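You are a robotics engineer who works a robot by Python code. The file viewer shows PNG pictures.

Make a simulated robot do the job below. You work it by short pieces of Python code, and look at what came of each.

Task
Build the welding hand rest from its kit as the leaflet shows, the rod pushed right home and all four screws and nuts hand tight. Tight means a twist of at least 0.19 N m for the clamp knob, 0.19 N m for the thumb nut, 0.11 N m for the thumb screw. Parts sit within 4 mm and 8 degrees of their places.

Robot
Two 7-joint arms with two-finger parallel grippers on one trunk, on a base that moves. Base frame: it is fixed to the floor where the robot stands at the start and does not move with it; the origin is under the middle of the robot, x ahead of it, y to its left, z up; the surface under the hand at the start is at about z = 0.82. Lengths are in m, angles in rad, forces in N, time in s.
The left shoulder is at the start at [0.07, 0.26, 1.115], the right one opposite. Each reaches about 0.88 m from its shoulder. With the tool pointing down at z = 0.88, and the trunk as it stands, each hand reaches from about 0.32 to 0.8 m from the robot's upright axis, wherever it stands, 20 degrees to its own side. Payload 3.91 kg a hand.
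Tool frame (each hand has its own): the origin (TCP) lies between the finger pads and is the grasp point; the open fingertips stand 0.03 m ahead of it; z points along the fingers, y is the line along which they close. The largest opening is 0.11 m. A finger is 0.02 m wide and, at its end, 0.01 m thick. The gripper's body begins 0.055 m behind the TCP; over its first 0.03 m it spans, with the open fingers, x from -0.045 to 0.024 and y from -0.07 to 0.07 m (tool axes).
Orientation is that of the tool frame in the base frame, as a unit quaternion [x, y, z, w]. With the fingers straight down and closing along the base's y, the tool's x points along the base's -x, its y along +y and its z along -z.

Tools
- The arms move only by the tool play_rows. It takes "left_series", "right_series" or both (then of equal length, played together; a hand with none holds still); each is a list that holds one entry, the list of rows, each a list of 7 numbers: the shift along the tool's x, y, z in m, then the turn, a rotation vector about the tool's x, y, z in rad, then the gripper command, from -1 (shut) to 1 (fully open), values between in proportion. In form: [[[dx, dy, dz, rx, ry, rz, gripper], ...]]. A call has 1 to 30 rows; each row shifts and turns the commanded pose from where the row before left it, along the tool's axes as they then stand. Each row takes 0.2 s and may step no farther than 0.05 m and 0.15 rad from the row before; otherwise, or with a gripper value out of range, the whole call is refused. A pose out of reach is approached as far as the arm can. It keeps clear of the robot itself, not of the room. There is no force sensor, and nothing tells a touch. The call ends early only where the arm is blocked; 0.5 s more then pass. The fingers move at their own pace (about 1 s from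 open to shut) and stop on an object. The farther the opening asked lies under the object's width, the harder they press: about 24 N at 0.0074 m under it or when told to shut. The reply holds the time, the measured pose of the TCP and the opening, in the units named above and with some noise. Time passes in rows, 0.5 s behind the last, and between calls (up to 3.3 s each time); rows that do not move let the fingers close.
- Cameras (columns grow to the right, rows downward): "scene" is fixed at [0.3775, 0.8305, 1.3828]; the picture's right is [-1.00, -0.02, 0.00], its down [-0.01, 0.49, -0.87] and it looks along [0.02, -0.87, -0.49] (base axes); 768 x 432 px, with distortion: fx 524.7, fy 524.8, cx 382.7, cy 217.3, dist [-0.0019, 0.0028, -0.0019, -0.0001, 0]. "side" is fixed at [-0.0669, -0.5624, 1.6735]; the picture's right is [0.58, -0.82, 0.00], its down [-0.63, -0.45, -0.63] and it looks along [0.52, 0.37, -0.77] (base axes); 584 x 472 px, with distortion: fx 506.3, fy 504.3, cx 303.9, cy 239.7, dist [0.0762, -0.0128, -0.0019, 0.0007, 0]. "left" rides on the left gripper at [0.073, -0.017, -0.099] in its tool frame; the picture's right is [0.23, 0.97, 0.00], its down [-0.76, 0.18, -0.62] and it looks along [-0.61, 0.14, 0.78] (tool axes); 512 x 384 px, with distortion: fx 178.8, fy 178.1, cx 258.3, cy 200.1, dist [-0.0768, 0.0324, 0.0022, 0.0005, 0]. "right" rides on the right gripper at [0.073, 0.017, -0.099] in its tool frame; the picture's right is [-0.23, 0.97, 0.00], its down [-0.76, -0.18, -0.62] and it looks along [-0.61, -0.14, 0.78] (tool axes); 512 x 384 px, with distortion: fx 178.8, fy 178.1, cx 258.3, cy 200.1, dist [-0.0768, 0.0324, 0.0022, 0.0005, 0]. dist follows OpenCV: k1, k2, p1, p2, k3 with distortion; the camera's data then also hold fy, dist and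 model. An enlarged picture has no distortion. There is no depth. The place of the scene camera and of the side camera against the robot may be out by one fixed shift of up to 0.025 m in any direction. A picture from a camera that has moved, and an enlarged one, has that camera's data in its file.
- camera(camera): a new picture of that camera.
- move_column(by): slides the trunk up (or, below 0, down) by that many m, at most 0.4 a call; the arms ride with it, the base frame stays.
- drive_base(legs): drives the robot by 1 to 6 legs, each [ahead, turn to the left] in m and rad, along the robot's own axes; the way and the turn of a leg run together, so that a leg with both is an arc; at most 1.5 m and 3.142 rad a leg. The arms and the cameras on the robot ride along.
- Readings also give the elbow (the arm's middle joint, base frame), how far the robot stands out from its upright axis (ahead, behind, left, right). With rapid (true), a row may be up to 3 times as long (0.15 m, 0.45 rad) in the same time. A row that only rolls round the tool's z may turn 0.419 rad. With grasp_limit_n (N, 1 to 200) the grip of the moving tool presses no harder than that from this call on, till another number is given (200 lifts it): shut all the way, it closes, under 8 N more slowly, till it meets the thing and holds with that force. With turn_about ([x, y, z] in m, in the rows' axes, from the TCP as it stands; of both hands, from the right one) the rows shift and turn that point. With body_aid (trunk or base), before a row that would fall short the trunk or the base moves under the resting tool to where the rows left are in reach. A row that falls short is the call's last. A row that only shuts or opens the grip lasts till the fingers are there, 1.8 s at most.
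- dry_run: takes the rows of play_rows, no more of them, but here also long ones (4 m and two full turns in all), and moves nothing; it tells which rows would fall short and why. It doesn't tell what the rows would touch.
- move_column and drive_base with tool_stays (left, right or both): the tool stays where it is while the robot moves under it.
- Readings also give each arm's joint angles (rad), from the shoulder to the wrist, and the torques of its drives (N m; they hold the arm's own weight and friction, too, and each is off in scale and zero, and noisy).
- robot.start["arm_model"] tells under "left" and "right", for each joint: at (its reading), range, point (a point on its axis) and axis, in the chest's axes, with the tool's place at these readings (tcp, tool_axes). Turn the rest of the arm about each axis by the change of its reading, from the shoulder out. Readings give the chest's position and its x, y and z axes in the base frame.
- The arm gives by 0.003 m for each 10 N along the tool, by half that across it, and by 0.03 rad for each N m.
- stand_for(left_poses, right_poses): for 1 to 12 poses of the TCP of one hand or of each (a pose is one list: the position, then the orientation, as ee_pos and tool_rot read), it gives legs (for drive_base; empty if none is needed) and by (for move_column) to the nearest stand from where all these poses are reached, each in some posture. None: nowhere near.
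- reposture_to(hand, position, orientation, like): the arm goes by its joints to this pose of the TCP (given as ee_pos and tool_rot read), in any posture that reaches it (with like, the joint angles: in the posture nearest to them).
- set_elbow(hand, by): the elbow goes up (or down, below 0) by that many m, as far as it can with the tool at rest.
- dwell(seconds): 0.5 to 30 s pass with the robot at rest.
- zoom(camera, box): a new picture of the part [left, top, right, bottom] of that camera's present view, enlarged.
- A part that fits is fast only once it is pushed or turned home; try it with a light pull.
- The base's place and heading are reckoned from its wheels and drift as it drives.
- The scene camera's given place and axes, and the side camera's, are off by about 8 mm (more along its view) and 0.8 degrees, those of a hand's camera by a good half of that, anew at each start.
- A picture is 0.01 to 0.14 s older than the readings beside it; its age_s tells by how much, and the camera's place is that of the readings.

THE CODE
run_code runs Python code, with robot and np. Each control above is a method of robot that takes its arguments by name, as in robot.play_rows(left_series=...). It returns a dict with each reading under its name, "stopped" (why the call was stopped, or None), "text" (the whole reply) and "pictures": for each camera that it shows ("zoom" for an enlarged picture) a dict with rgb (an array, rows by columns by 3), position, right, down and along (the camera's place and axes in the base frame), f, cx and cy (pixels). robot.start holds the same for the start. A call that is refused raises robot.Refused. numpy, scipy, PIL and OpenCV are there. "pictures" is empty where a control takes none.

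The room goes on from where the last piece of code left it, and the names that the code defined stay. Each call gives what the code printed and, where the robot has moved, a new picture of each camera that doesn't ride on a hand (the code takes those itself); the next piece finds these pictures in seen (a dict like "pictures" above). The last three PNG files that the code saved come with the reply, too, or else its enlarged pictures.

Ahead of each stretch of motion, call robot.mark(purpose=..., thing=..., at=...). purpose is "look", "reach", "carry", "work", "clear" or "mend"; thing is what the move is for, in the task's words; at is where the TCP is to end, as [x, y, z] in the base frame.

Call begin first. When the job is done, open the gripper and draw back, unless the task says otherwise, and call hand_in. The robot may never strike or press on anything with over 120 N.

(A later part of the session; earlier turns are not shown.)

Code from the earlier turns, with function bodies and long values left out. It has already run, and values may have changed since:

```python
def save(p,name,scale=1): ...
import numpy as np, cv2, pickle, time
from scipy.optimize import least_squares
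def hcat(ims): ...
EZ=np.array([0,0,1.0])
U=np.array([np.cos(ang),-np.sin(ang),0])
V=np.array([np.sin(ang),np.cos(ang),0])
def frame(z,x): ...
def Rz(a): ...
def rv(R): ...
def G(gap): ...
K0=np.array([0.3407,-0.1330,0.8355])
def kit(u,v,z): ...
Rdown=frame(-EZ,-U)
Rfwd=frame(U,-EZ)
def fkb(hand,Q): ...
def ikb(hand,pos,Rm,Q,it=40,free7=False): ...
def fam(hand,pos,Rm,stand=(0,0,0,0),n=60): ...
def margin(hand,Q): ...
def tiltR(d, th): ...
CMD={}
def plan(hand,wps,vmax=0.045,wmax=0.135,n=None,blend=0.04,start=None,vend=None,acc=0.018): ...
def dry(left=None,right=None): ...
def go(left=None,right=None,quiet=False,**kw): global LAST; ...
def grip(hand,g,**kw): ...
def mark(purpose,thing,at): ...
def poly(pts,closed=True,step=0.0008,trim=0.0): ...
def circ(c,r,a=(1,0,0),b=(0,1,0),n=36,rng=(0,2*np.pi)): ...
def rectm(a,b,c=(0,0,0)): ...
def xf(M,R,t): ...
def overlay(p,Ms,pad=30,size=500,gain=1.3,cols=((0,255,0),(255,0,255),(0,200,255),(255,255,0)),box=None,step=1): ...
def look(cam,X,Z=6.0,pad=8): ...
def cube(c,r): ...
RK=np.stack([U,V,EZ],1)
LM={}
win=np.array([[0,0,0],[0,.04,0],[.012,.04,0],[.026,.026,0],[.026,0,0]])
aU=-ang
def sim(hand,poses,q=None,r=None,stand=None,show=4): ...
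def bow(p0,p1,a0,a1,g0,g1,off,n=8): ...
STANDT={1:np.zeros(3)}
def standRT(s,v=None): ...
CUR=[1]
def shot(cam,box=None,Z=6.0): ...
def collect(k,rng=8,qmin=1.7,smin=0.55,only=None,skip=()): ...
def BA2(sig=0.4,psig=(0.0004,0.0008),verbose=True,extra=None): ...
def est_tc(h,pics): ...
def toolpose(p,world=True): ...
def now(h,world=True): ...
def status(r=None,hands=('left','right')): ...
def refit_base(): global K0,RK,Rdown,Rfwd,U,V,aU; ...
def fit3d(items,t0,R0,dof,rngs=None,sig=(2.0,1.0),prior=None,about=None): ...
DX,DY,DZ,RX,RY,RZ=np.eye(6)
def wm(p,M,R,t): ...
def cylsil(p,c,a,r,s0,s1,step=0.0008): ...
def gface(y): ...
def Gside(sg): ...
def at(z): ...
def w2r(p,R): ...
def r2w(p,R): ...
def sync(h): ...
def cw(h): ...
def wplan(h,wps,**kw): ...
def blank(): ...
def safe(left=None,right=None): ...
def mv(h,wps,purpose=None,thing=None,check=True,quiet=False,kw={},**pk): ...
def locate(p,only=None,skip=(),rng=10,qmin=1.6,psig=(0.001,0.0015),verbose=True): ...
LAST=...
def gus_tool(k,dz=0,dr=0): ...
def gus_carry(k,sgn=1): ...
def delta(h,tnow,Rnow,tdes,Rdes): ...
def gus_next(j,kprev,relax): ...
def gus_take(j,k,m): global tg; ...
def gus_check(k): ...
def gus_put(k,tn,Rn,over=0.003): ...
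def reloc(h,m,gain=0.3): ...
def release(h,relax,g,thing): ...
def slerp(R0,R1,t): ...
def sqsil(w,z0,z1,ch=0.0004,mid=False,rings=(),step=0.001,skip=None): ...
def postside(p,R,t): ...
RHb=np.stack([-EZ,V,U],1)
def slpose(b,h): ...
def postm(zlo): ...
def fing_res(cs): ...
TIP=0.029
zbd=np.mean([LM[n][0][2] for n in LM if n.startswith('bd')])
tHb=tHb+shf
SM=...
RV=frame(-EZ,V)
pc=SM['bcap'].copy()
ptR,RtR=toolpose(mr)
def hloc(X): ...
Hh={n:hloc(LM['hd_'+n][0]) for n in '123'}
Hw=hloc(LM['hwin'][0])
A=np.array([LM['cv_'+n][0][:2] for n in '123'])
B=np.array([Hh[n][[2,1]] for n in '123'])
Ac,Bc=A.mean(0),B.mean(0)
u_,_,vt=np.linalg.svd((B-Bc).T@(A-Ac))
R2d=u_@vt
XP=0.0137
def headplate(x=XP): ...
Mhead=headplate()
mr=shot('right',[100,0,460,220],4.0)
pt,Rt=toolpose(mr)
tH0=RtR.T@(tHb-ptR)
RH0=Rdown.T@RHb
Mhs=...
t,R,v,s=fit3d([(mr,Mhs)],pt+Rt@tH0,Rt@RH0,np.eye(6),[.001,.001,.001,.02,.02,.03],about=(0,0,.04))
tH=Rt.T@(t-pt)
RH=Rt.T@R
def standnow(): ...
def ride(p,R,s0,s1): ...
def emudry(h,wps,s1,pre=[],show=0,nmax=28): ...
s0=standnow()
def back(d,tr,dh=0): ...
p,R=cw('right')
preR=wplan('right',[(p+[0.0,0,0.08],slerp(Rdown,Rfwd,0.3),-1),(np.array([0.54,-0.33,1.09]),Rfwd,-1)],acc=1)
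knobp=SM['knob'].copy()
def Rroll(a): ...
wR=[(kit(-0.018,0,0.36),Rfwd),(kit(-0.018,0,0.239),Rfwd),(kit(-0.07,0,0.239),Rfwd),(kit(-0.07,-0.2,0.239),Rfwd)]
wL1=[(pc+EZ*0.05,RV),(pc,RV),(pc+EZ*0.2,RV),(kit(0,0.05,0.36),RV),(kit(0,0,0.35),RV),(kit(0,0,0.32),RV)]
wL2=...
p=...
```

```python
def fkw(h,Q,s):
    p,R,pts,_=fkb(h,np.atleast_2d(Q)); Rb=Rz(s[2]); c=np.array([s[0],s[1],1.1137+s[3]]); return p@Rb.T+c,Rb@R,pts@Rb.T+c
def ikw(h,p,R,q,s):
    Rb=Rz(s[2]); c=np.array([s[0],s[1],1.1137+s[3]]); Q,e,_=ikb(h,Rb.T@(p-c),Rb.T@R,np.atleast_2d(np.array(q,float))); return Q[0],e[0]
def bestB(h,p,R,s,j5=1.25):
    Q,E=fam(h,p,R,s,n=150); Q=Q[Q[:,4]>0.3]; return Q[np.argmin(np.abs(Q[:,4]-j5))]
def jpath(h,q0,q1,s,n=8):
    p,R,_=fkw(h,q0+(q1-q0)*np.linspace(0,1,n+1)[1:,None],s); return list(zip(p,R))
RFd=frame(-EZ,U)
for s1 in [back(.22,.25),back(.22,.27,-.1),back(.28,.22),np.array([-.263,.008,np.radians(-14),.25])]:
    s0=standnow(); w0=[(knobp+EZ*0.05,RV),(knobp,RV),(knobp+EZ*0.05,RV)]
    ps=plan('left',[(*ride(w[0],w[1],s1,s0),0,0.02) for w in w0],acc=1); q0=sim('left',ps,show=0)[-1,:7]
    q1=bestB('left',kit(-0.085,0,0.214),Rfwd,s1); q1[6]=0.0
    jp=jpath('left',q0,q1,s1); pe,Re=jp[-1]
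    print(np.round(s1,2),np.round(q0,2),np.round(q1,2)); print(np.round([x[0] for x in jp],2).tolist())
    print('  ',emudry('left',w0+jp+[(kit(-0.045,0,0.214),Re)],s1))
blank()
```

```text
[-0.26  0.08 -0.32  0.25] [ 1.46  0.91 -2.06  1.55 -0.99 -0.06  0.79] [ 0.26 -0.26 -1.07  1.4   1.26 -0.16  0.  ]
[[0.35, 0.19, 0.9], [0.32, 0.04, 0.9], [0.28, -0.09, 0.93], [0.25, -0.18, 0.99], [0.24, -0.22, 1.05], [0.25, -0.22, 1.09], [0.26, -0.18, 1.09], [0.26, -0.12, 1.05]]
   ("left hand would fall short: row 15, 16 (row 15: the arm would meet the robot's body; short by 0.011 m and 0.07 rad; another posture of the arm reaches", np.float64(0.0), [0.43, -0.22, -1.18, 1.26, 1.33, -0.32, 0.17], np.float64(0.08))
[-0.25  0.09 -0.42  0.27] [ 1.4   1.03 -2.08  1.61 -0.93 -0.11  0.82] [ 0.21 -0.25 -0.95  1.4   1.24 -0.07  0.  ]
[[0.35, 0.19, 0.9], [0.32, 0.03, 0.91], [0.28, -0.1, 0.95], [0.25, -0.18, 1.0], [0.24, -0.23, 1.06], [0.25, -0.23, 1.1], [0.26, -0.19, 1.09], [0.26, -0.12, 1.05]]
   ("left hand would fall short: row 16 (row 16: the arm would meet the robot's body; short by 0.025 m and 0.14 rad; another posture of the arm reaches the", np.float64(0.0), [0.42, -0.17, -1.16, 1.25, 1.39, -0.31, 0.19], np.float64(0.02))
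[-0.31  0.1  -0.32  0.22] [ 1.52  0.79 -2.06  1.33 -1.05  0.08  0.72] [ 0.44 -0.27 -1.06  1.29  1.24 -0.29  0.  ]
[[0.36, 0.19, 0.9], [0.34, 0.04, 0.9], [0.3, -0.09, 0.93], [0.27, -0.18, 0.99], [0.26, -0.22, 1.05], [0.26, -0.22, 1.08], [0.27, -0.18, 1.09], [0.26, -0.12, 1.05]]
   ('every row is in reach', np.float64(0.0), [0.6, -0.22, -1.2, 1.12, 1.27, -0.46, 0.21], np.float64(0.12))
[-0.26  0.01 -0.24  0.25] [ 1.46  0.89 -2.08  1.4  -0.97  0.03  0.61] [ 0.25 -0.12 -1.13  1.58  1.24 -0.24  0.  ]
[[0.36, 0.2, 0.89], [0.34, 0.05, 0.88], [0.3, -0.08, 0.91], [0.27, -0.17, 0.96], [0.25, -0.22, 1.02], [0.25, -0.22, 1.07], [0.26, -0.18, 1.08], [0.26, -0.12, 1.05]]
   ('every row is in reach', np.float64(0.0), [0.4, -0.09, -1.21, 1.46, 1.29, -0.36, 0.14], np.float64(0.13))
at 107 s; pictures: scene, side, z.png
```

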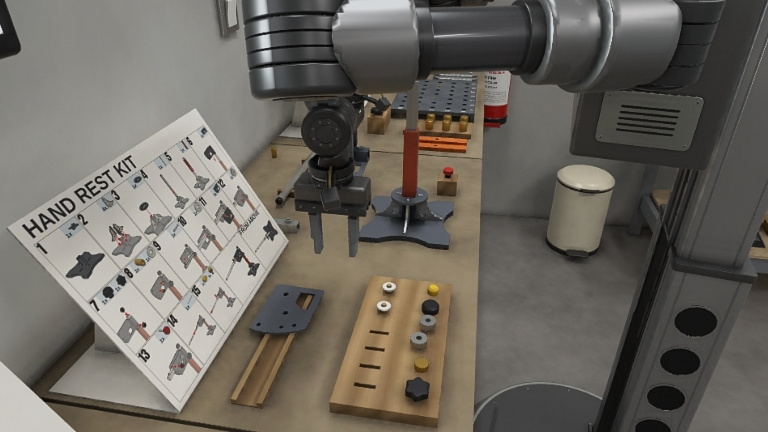

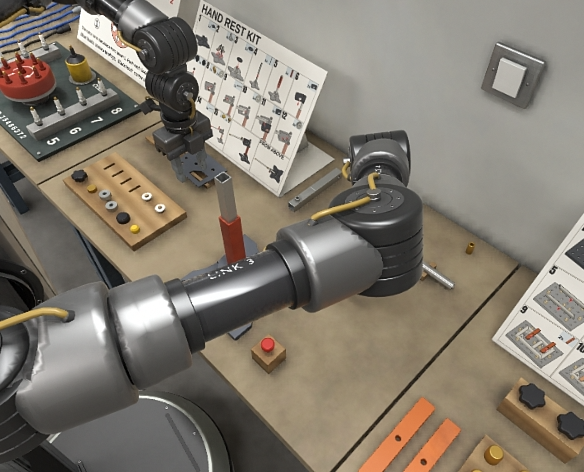

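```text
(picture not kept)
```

```python
p,R=cw('right')
w=[(p+[0.005,0,0.09],slerp(Rdown,Rfwd,0.25),-1,0.06),(np.array([0.565,-0.34,1.135]),Rfwd,-1)]
preR=wplan('right',w,vmax=0.035,wmax=0.1); o=sim('right',preR)
s1=back(.27,.23); print(s1,emudry('right',wR,s1,pre=preR))
mv('right',w,'carry','head',vmax=0.035,wmax=0.1); print(LAST['right_joint torques'])
mr=shot('right',[100,0,460,220],4.0); pt,Rt=toolpose(mr)
t,R,v,s=fit3d([(mr,Mhs)],pt+Rt@tH,Rt@RH,np.eye(6),[.001,.001,.001,.02,.02,.03],about=(0,0,.04)); print(v,s)
overlay(mr,xf(Mhs,R,t),size=600).save('a.png')
```

```text
[[ 1.65  0.4  -1.87  1.58 -1.15 -0.19  2.59  0.    0.24 -0.49  1.29]
 [ 1.69  0.49 -1.85  1.82 -1.04 -0.56  2.66  0.    0.22 -0.51  1.31]
 [ 1.66  0.54 -1.87  1.92 -0.74 -0.95  2.47  0.    0.2  -0.53  1.29]
 [ 1.76  0.47 -2.34  1.89  0.42 -1.18  1.81  0.    0.22 -0.51  1.32]
 [ 1.78  0.35 -2.56  1.82  0.93 -1.21  1.58  0.    0.24 -0.48  1.32]]
[-0.3044  0.0934 -0.3196  0.23  ] ('every row is in reach', np.float64(25.7), [1.21, 0.62, -2.23, 1.72, 1.29, -0.78, 0.98], np.float64(0.0))
right p [ 0.5642 -0.3395  1.1348] err mm [-0.8  0.5 -0.2] mrad [-4.3  5.1 -4.3] read err [-1.8  1.1  0.7] gap 0.0268 q [1.74, 0.41, -2.43, 1.84, 0.88, -1.19, 1.48]
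clock 111.4 chest z 1.2624 stopped None
[32.86, -0.34, 8.67, -2.09, 2.22, 0.49, 0.33]
[-0.0025  0.0004 -0.0005  0.0017 -0.0129 -0.0242] 0.9309229536262941
at 111 s; pictures: scene, side, a.png
```

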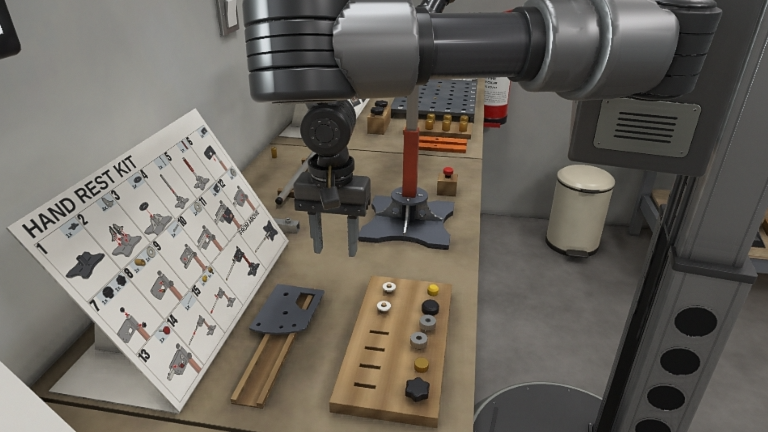

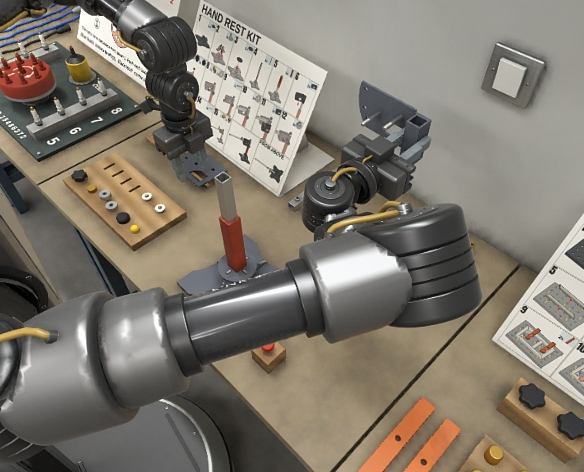

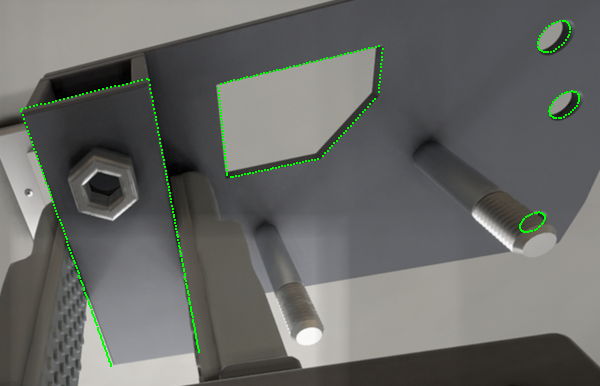

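```python
def basemove(kind,val,newstand=None,purpose='carry',thing='',hand='right',**kw):
    """trunk or base move; the commanded hand poses ride along"""
    global LAST
    r0=LAST; c0=np.array(r0['chest position']); b0=np.array(r0['robot x, y, heading'])
    p=CMD[hand][0]
    if kind=='trunk': mark(purpose,thing,p+[0,0,val]); r=robot.move_column(by=val,**kw)
    else:
        d=sum(l[0] for l in val); mark(purpose,thing,p+d*np.array([np.cos(b0[2]),np.sin(b0[2]),0])); r=robot.drive_base(legs=val,**kw)
    LAST=r; b1=np.array(r['robot x, y, heading']); print(kind,r['stopped'],b1,r['chest position'])
    for h in CMD:
        if kind=='trunk': CMD[h][0]=CMD[h][0]+[0,0,val]
        else: CMD[h][0],CMD[h][1]=ride(CMD[h][0],CMD[h][1],[*b0,0],[*b1,0])
    if newstand is not None: STANDT[newstand]=STANDT[CUR[0]].copy(); CUR[0]=newstand
    status(); return r
basemove('trunk',0.08,thing='head')
basemove('drive',[[-0.27,0]],newstand=2,thing='head')
m=shot('left',[20,0,500,220],3.0); save(m,'a.png',0.7)
```

```text
trunk None [-0.0495  0.0096 -0.319 ] [-0.0464, 0.0065, 1.3422]
left p [0.4715 0.1005 1.0099] err mm [ 1.5  0.5 -0.1] mrad [-1.3  2.5  3.6] read err [ 0.9 -0.1 -0.1] gap 0.0469 q [1.63, 0.63, -1.93, 1.98, -1.25, -0.08, 1.48]
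right p [ 0.5648 -0.3405  1.2141] err mm [-0.2 -0.5 -0.9] mrad [-2.8  3.2 -3.9] read err [ 1.   0.1 -1. ] gap 0.0268 q [1.74, 0.41, -2.43, 1.83, 0.89, -1.19, 1.48]
clock 113.1 chest z 1.3422 stopped None
drive None [-0.3049  0.0874 -0.33  ] [-0.3024, 0.0916, 1.3421]
left p [0.2177 0.1804 1.0116] err mm [2.1 8.3 1.6] mrad [-2.5 -3.8  9.5] read err [1.7 9.1 0.2] gap 0.0469 q [1.64, 0.64, -1.93, 1.99, -1.25, -0.08, 1.48]
right p [ 0.3092 -0.2611  1.2158] err mm [3.5 7.9 0.8] mrad [-0.5  2.4  0.5] read err [3.5 9.2 1.7] gap 0.0268 q [1.74, 0.41, -2.43, 1.83, 0.89, -1.19, 1.48]
clock 115.5 chest z 1.3421 stopped None
at 115 s; pictures: scene, side, a.png
```

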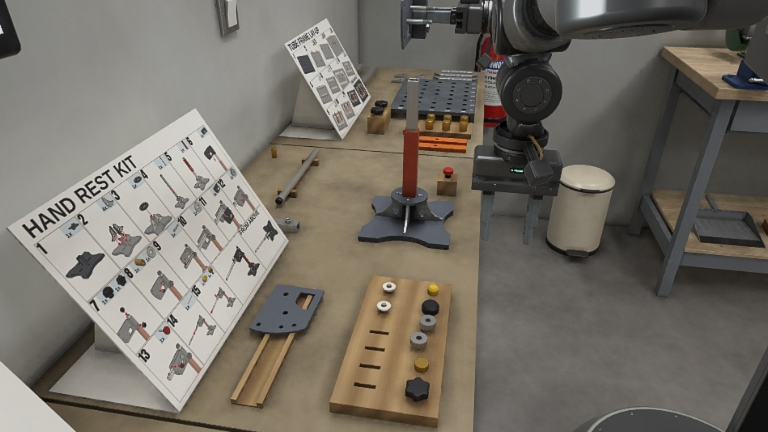

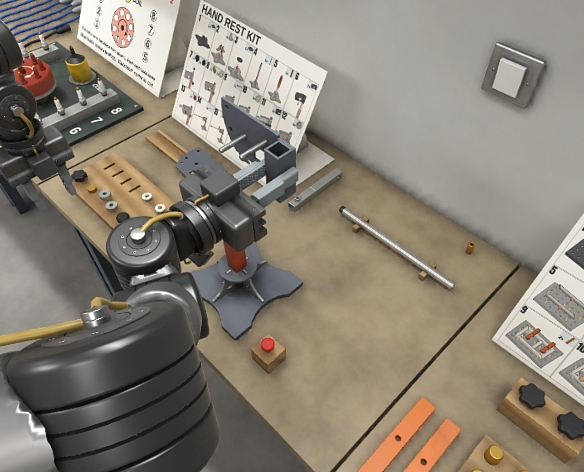

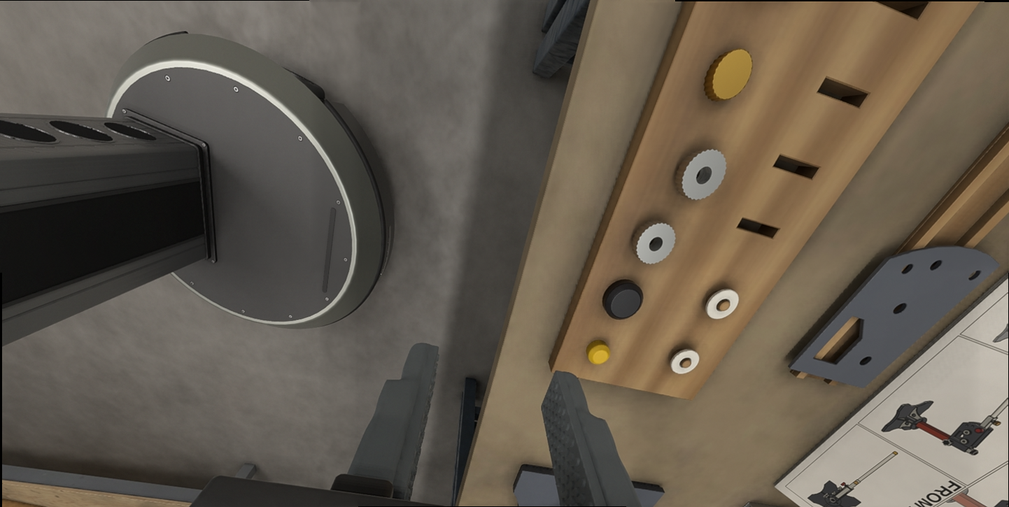

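```python
s2=standnow(); print(s2)
for h in CMD:
    p,R=ride(CMD[h][0],CMD[h][1],[-0.3049,0.0874,-0.33,0],[-0.0495,0.0096,-0.319,0]); CMD[h][0],CMD[h][1]=ride(p,R,[-0.0470,0.0072,-0.3196,0],[*s2[:3],0])
status()
def basemove(kind,val,newstand=None,purpose='carry',thing='',hand='right',**kw):
    global LAST
    s0=standnow(); p=CMD[hand][0]
    if kind=='trunk': mark(purpose,thing,p+[0,0,val]); r=robot.move_column(by=val,**kw)
    else:
        d=sum(l[0] for l in val); mark(purpose,thing,p+d*np.array([np.cos(s0[2]),np.sin(s0[2]),0])); r=robot.drive_base(legs=val,**kw)
    LAST=r; s1=standnow(); print(kind,r['stopped'],s1)
    for h in CMD:
        if kind=='trunk': CMD[h][0]=CMD[h][0]+[0,0,val]
        else: CMD[h][0],CMD[h][1]=ride(CMD[h][0],CMD[h][1],[*s0[:3],0],[*s1[:3],0])
    if newstand is not None: STANDT[newstand]=STANDT[CUR[0]].copy(); CUR[0]=newstand
    status(); return r
STPICS={}
def fitstand(pics):
    """SE2 of the present stand from located hand pictures"""
    s=CUR[0]; L=STPICS.setdefault(s,[]); L+=[(toolpose(p,False),toolpose(p)) for p in pics]
    def res(v):
        Rs,ts=standRT(s,v); return np.concatenate([np.concatenate([(Rs@a[0]+ts-b[0])[:2]/0.0008,[rv(Rs@a[1]@b[1].T)[2]/0.0015]]) for a,b in L])
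    STANDT[s]=least_squares(res,STANDT[s],x_scale=1e-3).x; print('stand',s,STANDT[s]*1000,np.round(res(STANDT[s]),1))
    for p in pics: p.pop('dp',None)
BOARD=['nut1','nut2','tscrew','wash1','wash2','cv_p','cv_s','cv_1','cv_2','cv_3','cwin','bd+1-1','bd-1-1','bd+1+1']
locate(m,only=BOARD,rng=20,psig=(0.005,0.005)); fitstand([m]); blank()
```

```text
[-0.3024  0.0916 -0.3256  0.2284]
left p [0.2177 0.1804 1.0116] err mm [ 2.5 -0.9  1.6] mrad [-2.5 -3.8  4.5] read err [ 2.2 -0.1  0.2] gap 0.0469 q [1.64, 0.64, -1.93, 1.99, -1.25, -0.08, 1.48]
right p [ 0.3092 -0.2611  1.2158] err mm [ 1.7 -1.8  0.8] mrad [-0.5  2.4 -4.5] read err [ 1.7 -0.4  1.7] gap 0.0268 q [1.74, 0.41, -2.43, 1.83, 0.89, -1.19, 1.48]
clock 115.5 chest z 1.3421 stopped None
locate dp [-1.   2.6  1.2  0.3  6.  -0.6] {'bd+1-1': 18.9, 'bd-1-1': 3.4, 'cv_p': 0.2, 'cv_s': 0.3, 'cv_1': 0.1, 'cv_2': 0.1, 'cv_3': 0.3, 'nut1': 0.2, 'nut2': 0.7, 'tscrew': 0.5, 'cwin': 0.4, 'wash1': 0.1, 'wash2': 0.2}
stand 2 [-1.684   2.7333 -0.5672] [0. 0. 0.]
at 115 s; pictures: z.png
```

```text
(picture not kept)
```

```python
locate(m,only=[n for n in BOARD if n[:2]!='bd']+['bc+1+1','bc-1+1'],rng=12,psig=(0.003,0.001))
locate(m,only=[n for n in BOARD if n[:2]!='bd']+['bc+1+1','bc-1+1'],rng=12,psig=(0.003,0.01))
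print(LAST['chest axes'])
top=kit(0.0004,0,0.2912)
ph=top+EZ*0.011-Rfwd@tH; p,R=cw('right')
mv('right',[(ph+EZ*0.022-V*0.01,Rfwd,-1,0.015),(ph,Rfwd,-1)],'carry','head',vmax=0.025,acc=0.008)
X=np.concatenate([cube(kit(0,0,0.25),0.02),cube(kit(-0.01,0,0.37),0.03),cube(kit(0,0.12,0.37),0.025),cube(kit(0,0.12,0.3),0.025)])
ms=look('scene',X); mi=look('side',X); mr=shot('right',[100,0,460,220],4.0)
hcat([overlay(p_,xf(rectm(.01,.01),RK,top),size=650,box=(0,0,p_['rgb'].shape[1],p_['rgb'].shape[0])) for p_ in (ms,mi,mr)]).save('a.png')
```

```text
locate dp [ 0.2 -0.2 -0.8 -0.1  1.9  0.3] {'bc-1+1': 0.3, 'cv_p': 0.2, 'cv_s': 0.4, 'cv_1': 0.3, 'cv_2': 0.1, 'cv_3': 0.2, 'nut1': 0.1, 'nut2': 0.2, 'tscrew': 1.8, 'cwin': 0.3, 'wash1': 0.5, 'wash2': 0.5}
locate dp [ 0.5 -0.5  0.5  1.5  4.6  0.2] {'bc-1+1': 0.7, 'cv_p': 0.3, 'cv_s': 0.4, 'cv_1': 0.1, 'cv_2': 0.1, 'cv_3': 0.3, 'nut1': 0.1, 'nut2': 0.3, 'tscrew': 0.6, 'cwin': 0.1, 'wash1': 0.1, 'wash2': 0.2}
[[0.9475, -0.3199, 0.0003], [0.3199, 0.9475, -0.0001], [-0.0003, 0.0002, 1.0]]
right p [ 0.3263 -0.1373  1.1753] err mm [ 2.1 -1.8 -1.7] mrad [ 1.9  1.9 -2.9] read err [ 2.2 -2.   1.2] gap 0.0268 q [1.48, 0.14, -2.25, 1.66, 1.22, -1.3, 1.02]
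clock 118.3 chest z 1.3404 stopped None
at 118 s; pictures: scene, side, a.png
```

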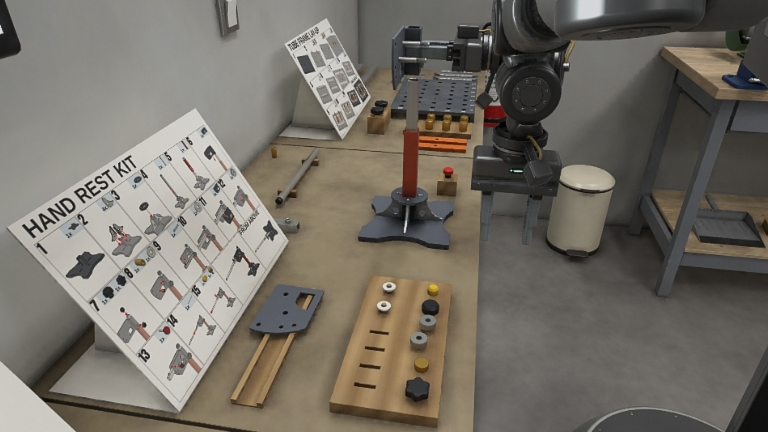

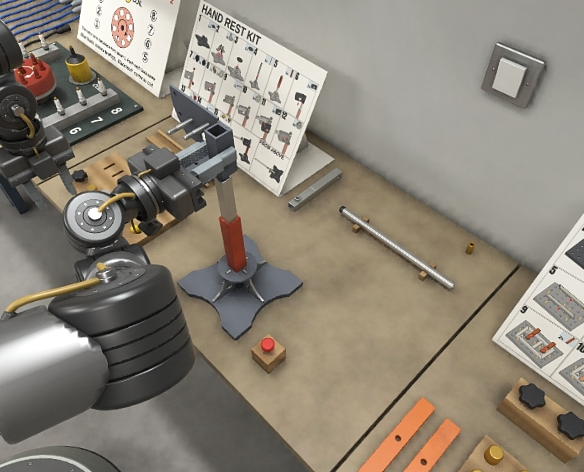

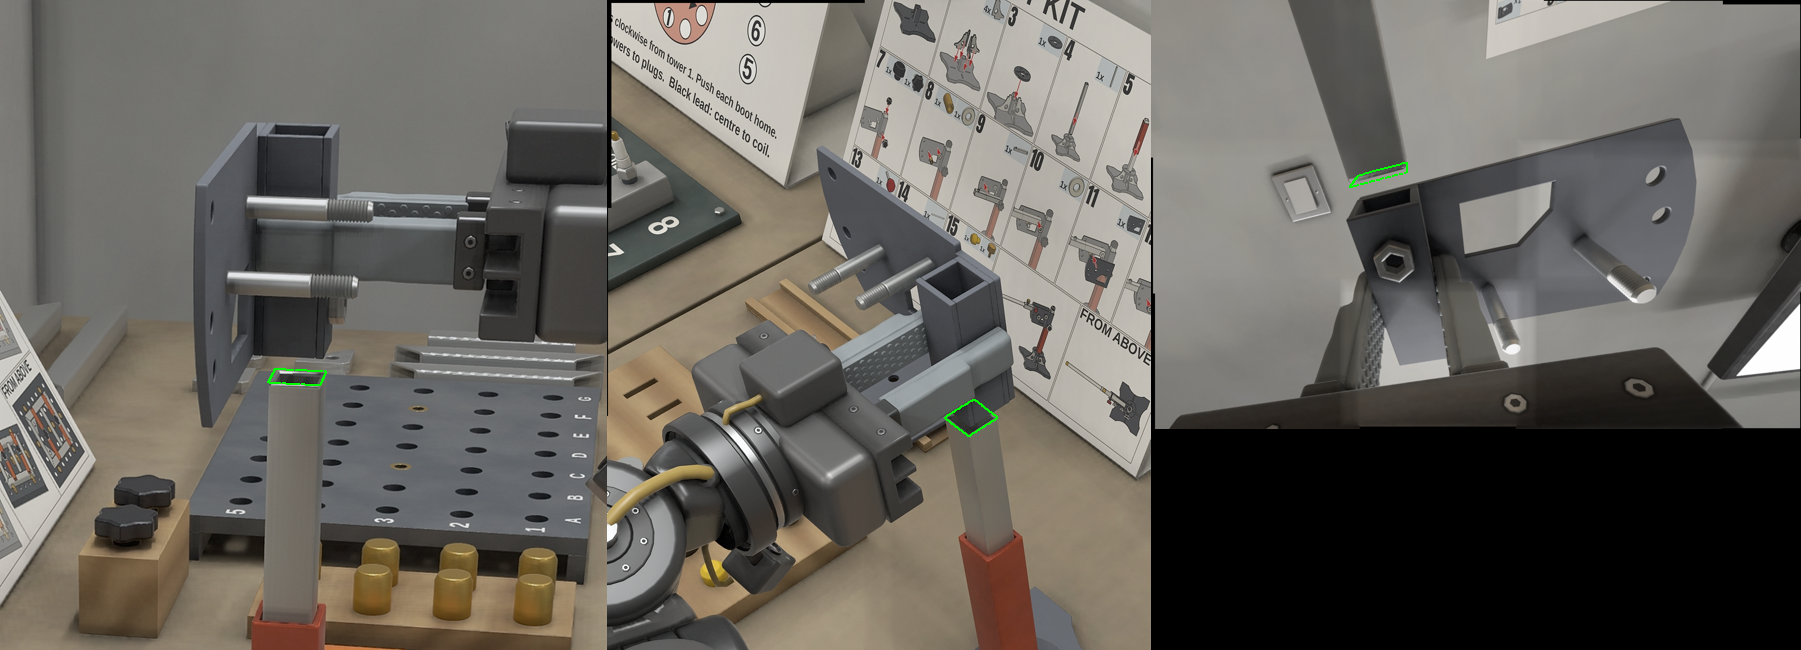

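```python
PIV=np.array([0,0.0403,0.060]); ST2=np.array([0,0.0852,0.0435]); EX=np.array([1.,0,0])
def arc(x): 
    a0,a1=np.arcsin(-0.059/0.0937),np.arcsin(0.023/0.0937); return circ([x,PIV[1],PIV[2]],0.0937,(0,1,0),(0,0,1),80,(a0,a1))
def studs(p,R,t,s0=-0.013,s1=0.012): return np.concatenate([cylsil(p,t+R@c,R[:,0],0.004,s0,s1) for c in (PIV,ST2)])
rimH=np.concatenate([rectm(.0133,.0133,(0,0,.080)),rectm(.0104,.0104,(0,0,.080))])
def hd_scene(p,R,t):
    M=np.concatenate([arc(XP+0.004),rimH,poly([[-.0133,.0133,0.0],[.012,.0133,0.0]],closed=False,step=.0003),poly([[-.0133,-.0133,.064],[-.0133,-.0133,.08]],closed=False),poly([[-.0133,-.0133,0.0],[-.0133,-.0133,.012]],closed=False)]+[circ([XP,Hh[n][1],Hh[n][2]],.0034,(0,1,0),(0,0,1)) for n in '123'])
    return np.concatenate([xf(M,R,t),studs(p,R,t)])
def hd_side(p,R,t):
    M=np.concatenate([rimH,poly([[XP+.004,.02,.084],[XP+.004,.128,.084]],closed=False)]+[circ([XP,Hh[n][1],Hh[n][2]],.0034,(0,1,0),(0,0,1)) for n in '12'])
    return np.concatenate([xf(M,R,t),studs(p,R,t)])
itp=[(ms,postm(-0.06)),(mi,lambda p,R,t:sqsil(.0198,-0.07,-0.004)(p,R,t))]
tp,Rp,v,s=fit3d(itp,top,RK,[DX,DY,DZ],[.002,.002,.001]); print('post top',RK.T@(tp-K0)*1000,s)
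pt,Rt=toolpose(mr); t0=pt+Rt@tH; R0=Rt@RH; print('pred',RK.T@(t0-K0)*1000,rv(RK.T@R0)*1000)
its=[(ms,hd_scene),(mi,hd_side)]
t,R,v,s=fit3d(its,t0,R0,np.eye(6),[.002,.002,.002,.015,.015,.02],about=(0,0.03,.05)); print('head',RK.T@(t-K0)*1000,rv(RK.T@R)*1000,s)
hcat([overlay(p_,[wm(p_,M,R,t),wm(p_,M2,Rp,tp)],size=900,step=2) for (p_,M),(_,M2) in zip(its,itp)]).save('a.png')
```

```text
post top [  0.3434   0.1846 291.2447] 0.8935911580388943
pred [  2.7003  -1.419  300.4355] [ 3.5131 -3.7189  1.295 ]
head [  2.5939  -1.2845 301.8204] [ 4.0791  3.7239 -0.4642] 1.1571313773754945
at 118 s; pictures: a.png
```

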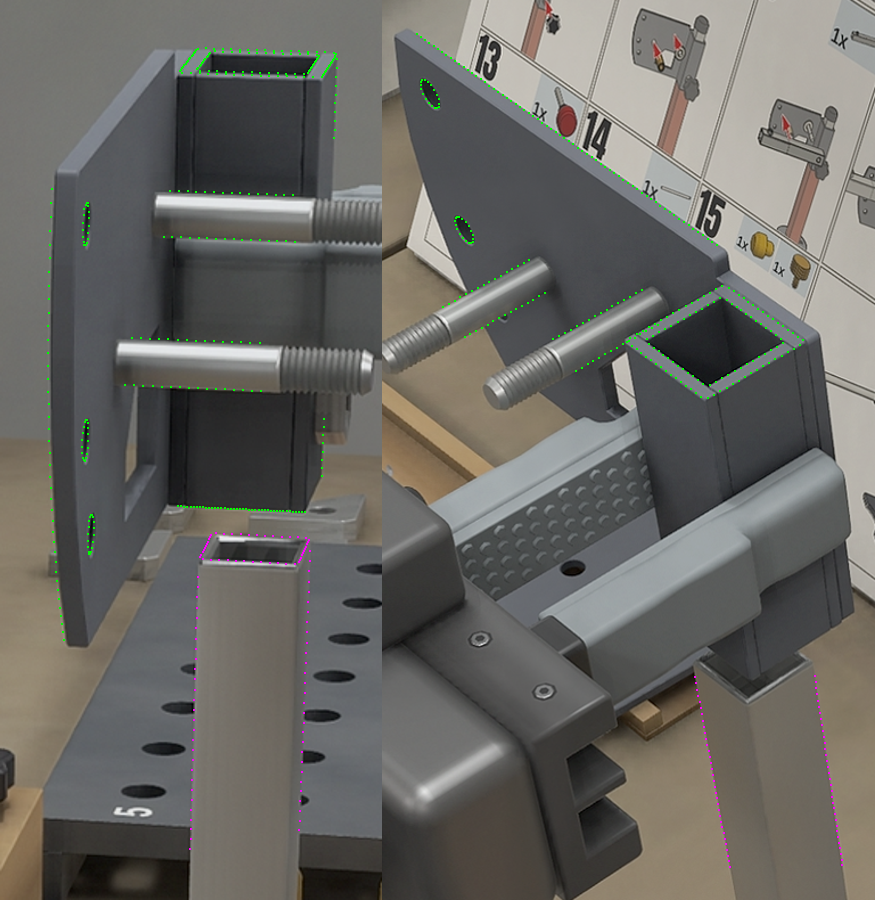

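```python
Rn=slerp(RK,R,0.6)
p1,R1=delta('right',t,Rn,tp+EZ*0.004,RK); p2,_=delta('right',t,Rn,tp-EZ*0.004,RK)
q0=np.array(LAST['right_joint torques'])
mv('right',[(p1,R1,-1,0.001),(p2,R1,-1)],'carry','head',vmax=0.003,wmax=0.05,acc=0.002); print(q0,np.array(LAST['right_joint torques']))
X=np.concatenate([cube(kit(0,0,0.26),0.02),cube(kit(-0.01,0,0.355),0.03),cube(kit(0,0.12,0.355),0.025),cube(kit(0,0.12,0.29),0.025)])
ms=look('scene',X); mi=look('side',X); its=[(ms,hd_scene),(mi,hd_side)]
t,R,v,s=fit3d(its,tp-EZ*0.003,RK,np.eye(6),[.002,.002,.003,.015,.015,.02],about=(0,0.03,.05)); print('head',RK.T@(t-K0)*1000,rv(RK.T@R)*1000,s)
hcat([overlay(p_,[wm(p_,M,R,t)],size=600,step=2,pad=60) for (p_,M) in its]).save('a.png')
```

```text
right p [ 0.3236 -0.135   1.1624] err mm [ 1.5 -1.5  0. ] mrad [-2.1  2.8 -4.6] read err [ 2.8 -3.3  0.9] gap 0.0268 q [1.46, 0.12, -2.28, 1.63, 1.28, -1.29, 1.0]
clock 119.9 chest z 1.3404 stopped None
[33.57  0.03  9.21 -0.87  1.71  1.66  0.35] [33.66 -0.66  8.83 -1.1   1.7   1.38  0.33]
head [  0.5973  -0.9778 288.3448] [-0.5876  2.0996  1.2606] 1.1353058299292589
at 120 s; pictures: scene, side, a.png
```

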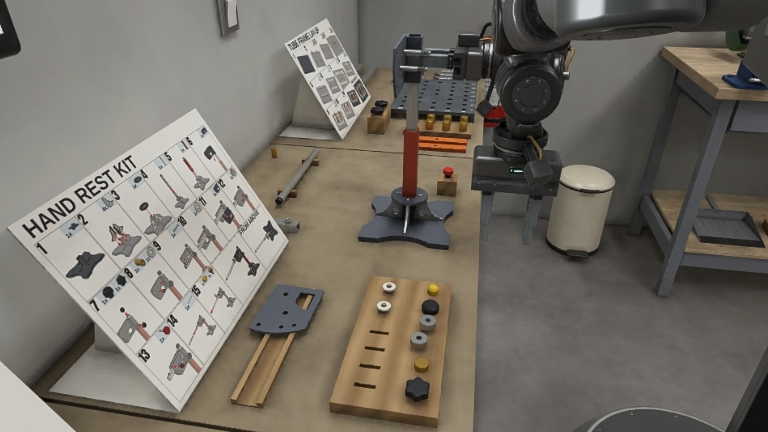

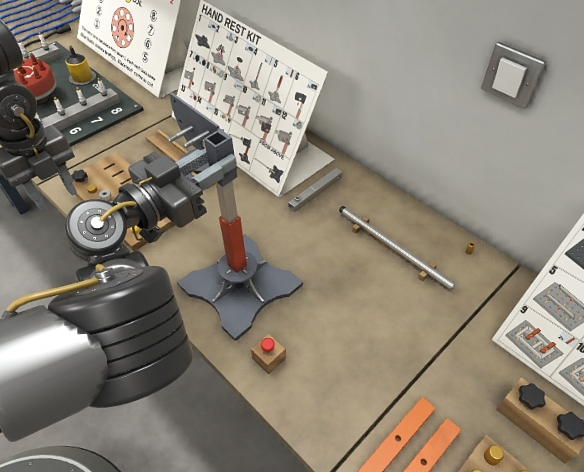

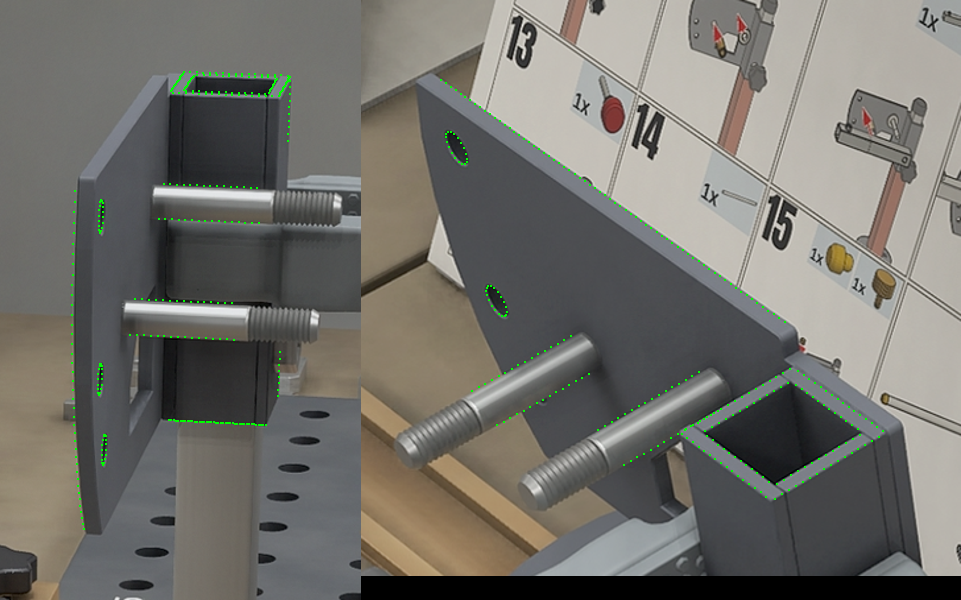

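```python
p,R_=cw('right'); d=kit(0.0003,0,0.1945)-t
mv('right',[(p+V*0.0007-EZ*0.008,R_,-1,0.003),(p+d,R_,-1)],'carry','head',vmax=0.014,acc=0.004); print(LAST['right_joint torques'])
X=np.concatenate([cube(kit(0,0,0.17),0.02),cube(kit(-0.01,0,0.27),0.03),cube(kit(0,0.12,0.26),0.025),cube(kit(0,0.12,0.2),0.025)])
ms=look('scene',X); mi=look('side',X); its=[(ms,hd_scene),(mi,hd_side)]
t,R,v,s=fit3d(its,kit(0,0,0.196),RK,np.eye(6),[.002,.002,.003,.015,.015,.02],about=(0,0.03,.05)); print('head',RK.T@(t-K0)*1000,rv(RK.T@R)*1000,s)
hcat([overlay(p_,[wm(p_,M,R,t)],size=600,step=2,pad=80) for (p_,M) in its]).save('a.png')
```

```text
right p [ 0.3238 -0.1345  1.0716] err mm [ 1.9 -1.9  3.1] mrad [ 0.6 -1.8 -1.9] read err [ 1.6 -3.7  3.6] gap 0.0268 q [1.12, 0.14, -2.06, 1.41, 1.24, -1.0, 0.86]
clock 122.4 chest z 1.3424 stopped None
[26.84, -2.42, 7.09, 0.71, 1.32, 1.12, 0.31]
head [  0.6225  -0.2996 195.6916] [ 4.0363 -1.0356  1.6593] 0.8891735278334738
at 122 s; pictures: scene, side, a.png
```

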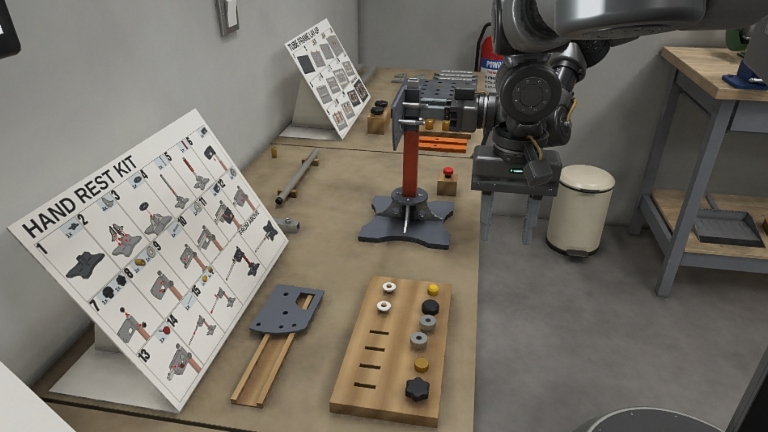

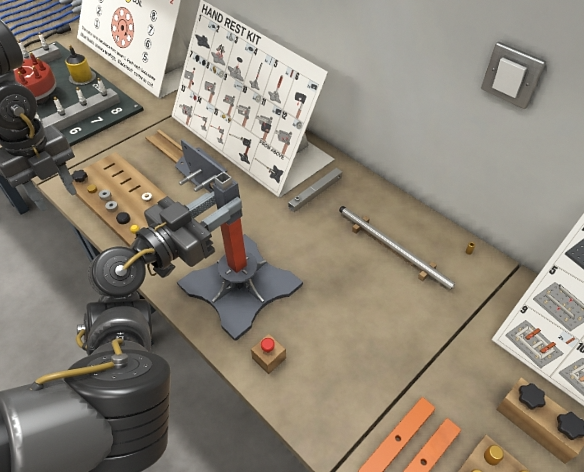

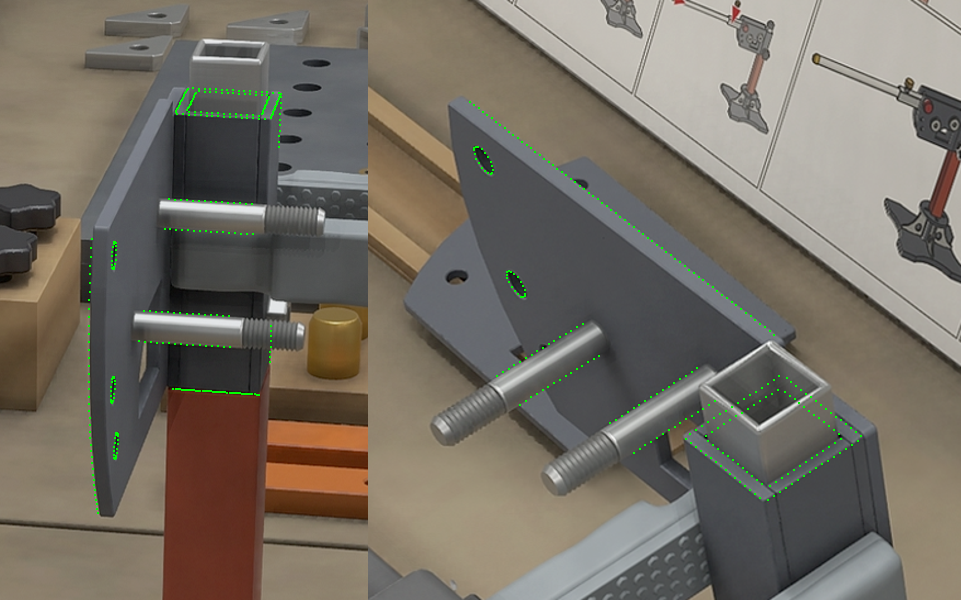

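```python
def hd(a): return np.array([np.cos(a),np.sin(a),0])
p,R=cw('right'); Rb=tiltR(hd(np.radians(-15)),np.radians(30))
wRp=[(p-U*0.06,R,G(0.045),0.02),(np.array([0.27,-0.30,1.10]),slerp(R,Rb,0.15),G(0.04),0.08),(np.array([0.36,-0.44,1.05]),Rb,G(0.035))]
PR=wplan('right',wRp); o=sim('right',PR); print(dry(right=PR))
def capgrasp(th,h):
    R=tiltR(hd(h),th); c=SM['bcap'].copy(); c[2]=zbd+0.002
    xo=0.01*min(1,th/0.6)*0.5
    p=c-R@[xo,0,TIP]+EZ*(0.01-xo)*np.sin(th); return p,R
for th in (0,20,30):
    pg,Rg_=capgrasp(np.radians(th),aU-np.pi/2); tc=Rg_.T@(np.array([*SM['bcap'][:2],zbd])-pg)
    for hp in (-45,-90):
        Rp=tiltR(hd(np.radians(hp)),np.radians(th)); pp=top-Rp@tc
        ps=wplan('left',[(pg+EZ*0.05,Rg_,0),(pg,Rg_,0),(pg+EZ*0.1,Rg_,0),(pp+[-.02,.12,.05],Rp,0),(pp+EZ*0.04,Rp,0),(pp,Rp,0)],acc=1)
        o=sim('left',ps,show=0); print(th,hp,np.round(o[-1,:8],2),round(o[:,7].max(),1),dry(ps[:30])[:100])
blank()
```

```text
[[ 1.03  0.36 -1.92  1.74  1.34 -0.93  0.57  0.   -0.06 -0.38  1.15]
 [ 1.26  0.72 -1.66  1.73 -0.06 -0.89  1.65  0.   -0.11 -0.48  1.25]
 [ 1.41  0.5  -1.49  1.07 -0.86 -0.39  1.88  0.   -0.04 -0.43  1.29]
 [ 1.46  0.32 -1.53  0.6  -0.97 -0.16  1.73  0.    0.   -0.38  1.3 ]]
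every row is in reach
0 -45 [ 1.83 -0.4  -2.56  0.52 -1.02  1.03  2.24 17.36] 17.4 left hand would fall short: row 15, 16 (row 15: joint 3 at its end (1 is at the shoulder); short by 
0 -90 [ 1.83 -0.4  -2.56  0.52 -1.02  1.03  1.45 17.36] 17.4 left hand would fall short: row 15, 16 (row 15: joint 3 at its end (1 is at the shoulder); short by 
20 -45 [ 1.76 -0.05 -1.73  0.97 -1.24  0.06  2.17  0.  ] 0.0 every row is in reach
20 -90 [ 1.76 -0.07 -1.85  0.77 -1.15  0.47  1.29  0.  ] 0.0 every row is in reach
30 -45 [ 1.72  0.08 -1.67  1.26 -1.14 -0.18  2.28  0.  ] 0.0 every row is in reach
30 -90 [ 1.71  0.12 -1.73  1.03 -1.    0.33  1.37  0.  ] 0.0 every row is in reach
at 122 s; pictures: scene, side, z.png
```

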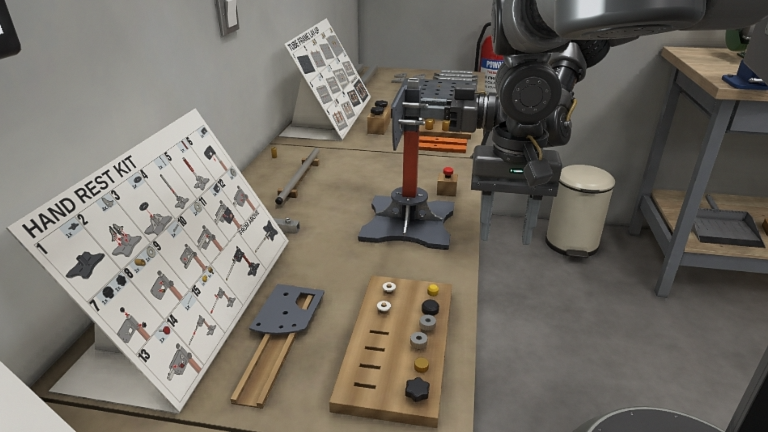

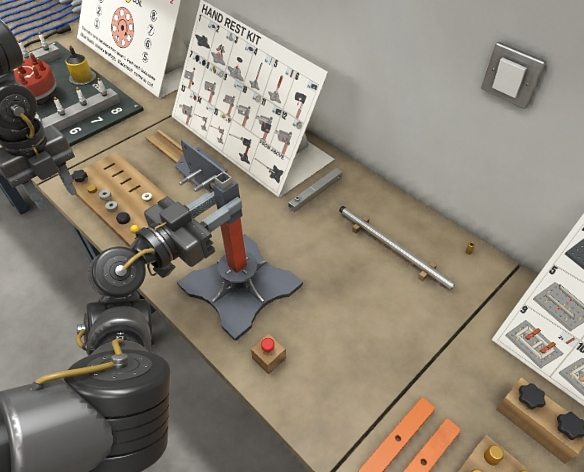

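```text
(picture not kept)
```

```python
CMD['left'][0]=CMD['left'][0]+[0.002,-0.0005,0.0005]
thc=np.radians(22); pg,Rcap=capgrasp(thc,aU-np.pi/2)
p,R=release('right',EZ*0.002,G(0.045),'head')
wRp=[(p-U*0.06,R,G(0.045),0.02),(np.array([0.26,-0.27,1.10]),slerp(R,Rb,0.15),G(0.04),0.08),(np.array([0.30,-0.40,1.06]),Rb,G(0.035))]
PR=wplan('right',wRp); g=G(0.046)
PL=wplan('left',[(pg+EZ*0.055+V*0.012,Rcap,g,0.03),(pg,Rcap,g)],n=len(PR))
safe(PL,PR); mark('reach','cap',pg); go(PL,PR)
m=shot('left',[60,0,460,200],3.0); locate(m,only=['nut1','nut2','wash1','wash2','tscrew','bc+1+1','bc-1+1','cv_p','cv_s'])
pt,Rt=toolpose(m); print('off',(pt-pg)*1000,rv(Rt@Rcap.T)*1000); 
overlay(m,circ(SM['bcap'],.0107),pad=200,size=700).save('a.png')
```

```text
left p [0.3194 0.1752 0.8743] err mm [ 0.3 -1.2  2. ] mrad [ 0.4 -0.6  4.4] read err [ 1.6 -2.  -0.1] gap 0.0469 q [1.28, 0.68, -1.89, 1.32, -0.75, 0.16, 0.83]
right p [ 0.3029 -0.404   1.0602] err mm [ 1.  -1.4  0.2] mrad [ 2.5 -0.4  3.2] read err [ 0.7 -2.3  0.7] gap 0.0347 q [1.28, 0.51, -1.1, 1.14, -1.22, -0.58, 1.87]
clock 127.0 chest z 1.3423 stopped None
locate dp [ 0.1  0.2 -1.3 -0.1 -0.7  2.3] {'bc-1+1': 1.1, 'cv_p': 0.1, 'nut1': 0.5, 'nut2': 0.3, 'wash1': 2.0, 'wash2': 0.1}
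off [ 0.7584 -1.0214  0.7076] [ 0.2706 -1.2826  6.6968]
at 127 s; pictures: scene, side, a.png
```

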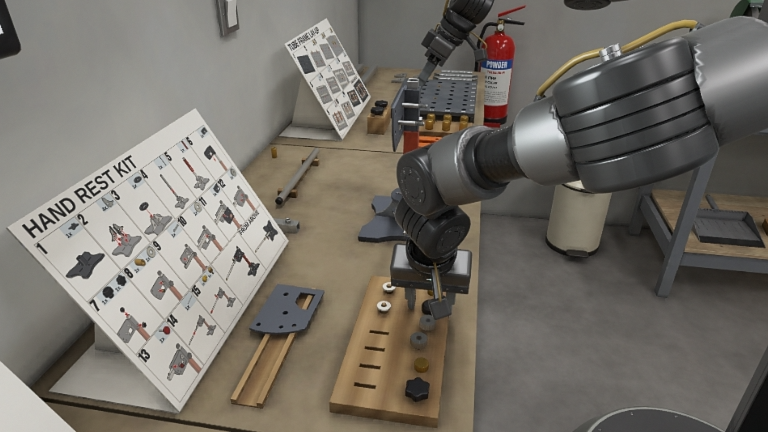

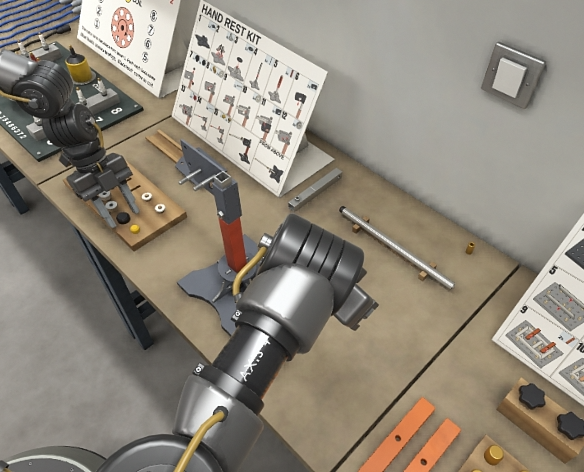

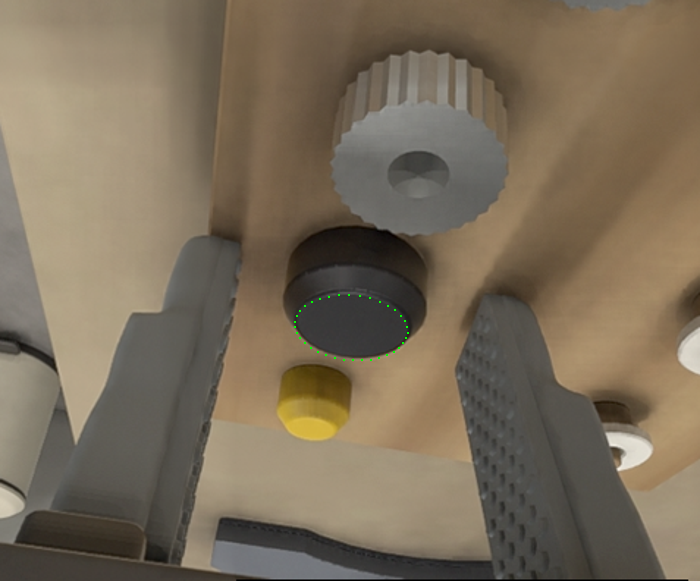

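```python
mark('reach','cap',pt); grip('left',-1)
tc=Rt.T@(np.array([*SM['bcap'][:2],zbd])-pt); tc[1]=0; ac=Rt.T@EZ
Rp=tiltR(hd(np.radians(-45)),thc); ph=top+EZ*0.024-Rp@tc; p,R=cw('left')
mv('left',[(p+EZ*0.03,R,-1,0.008),(p+[-0.01,-0.03,0.2],slerp(R,Rp,0.4),-1,0.09),(ph+[-0.015,0.08,0.03],slerp(R,Rp,0.9),-1,0.04),(ph+EZ*0.012,Rp,-1,0.01),(ph,Rp,-1)],'carry','cap')
X=np.concatenate([cube(kit(0,0,0.275),0.02),cube(kit(0,0,0.325),0.02)])
ms=look('scene',X); mi=look('side',X); m=look('left',X,Z=4)
hcat([overlay(p_,xf(rectm(.01,.01),RK,top),size=600,box=(0,0,p_['rgb'].shape[1],p_['rgb'].shape[0])) for p_ in (ms,mi,m)]).save('a.png')
```

```text
left p [0.3192 0.1754 0.8741] err mm [ 0.2 -1.   1.8] mrad [0.4 1.1 4.1] read err [ 1.5 -1.8 -0.3] gap 0.0267 q [1.28, 0.68, -1.89, 1.32, -0.75, 0.16, 0.83]
clock 127.7 chest z 1.3425 stopped None
left p [ 0.3365 -0.1328  1.1813] err mm [-0.6  1.   1.1] mrad [ 0.7 -2.1  1.6] read err [ 2.2  0.8 -0.8] gap 0.0267 q [1.81, -0.03, -1.75, 1.03, -1.22, 0.08, 2.22]
clock 131.1 chest z 1.3411 stopped None
at 131 s; pictures: scene, side, a.png
```

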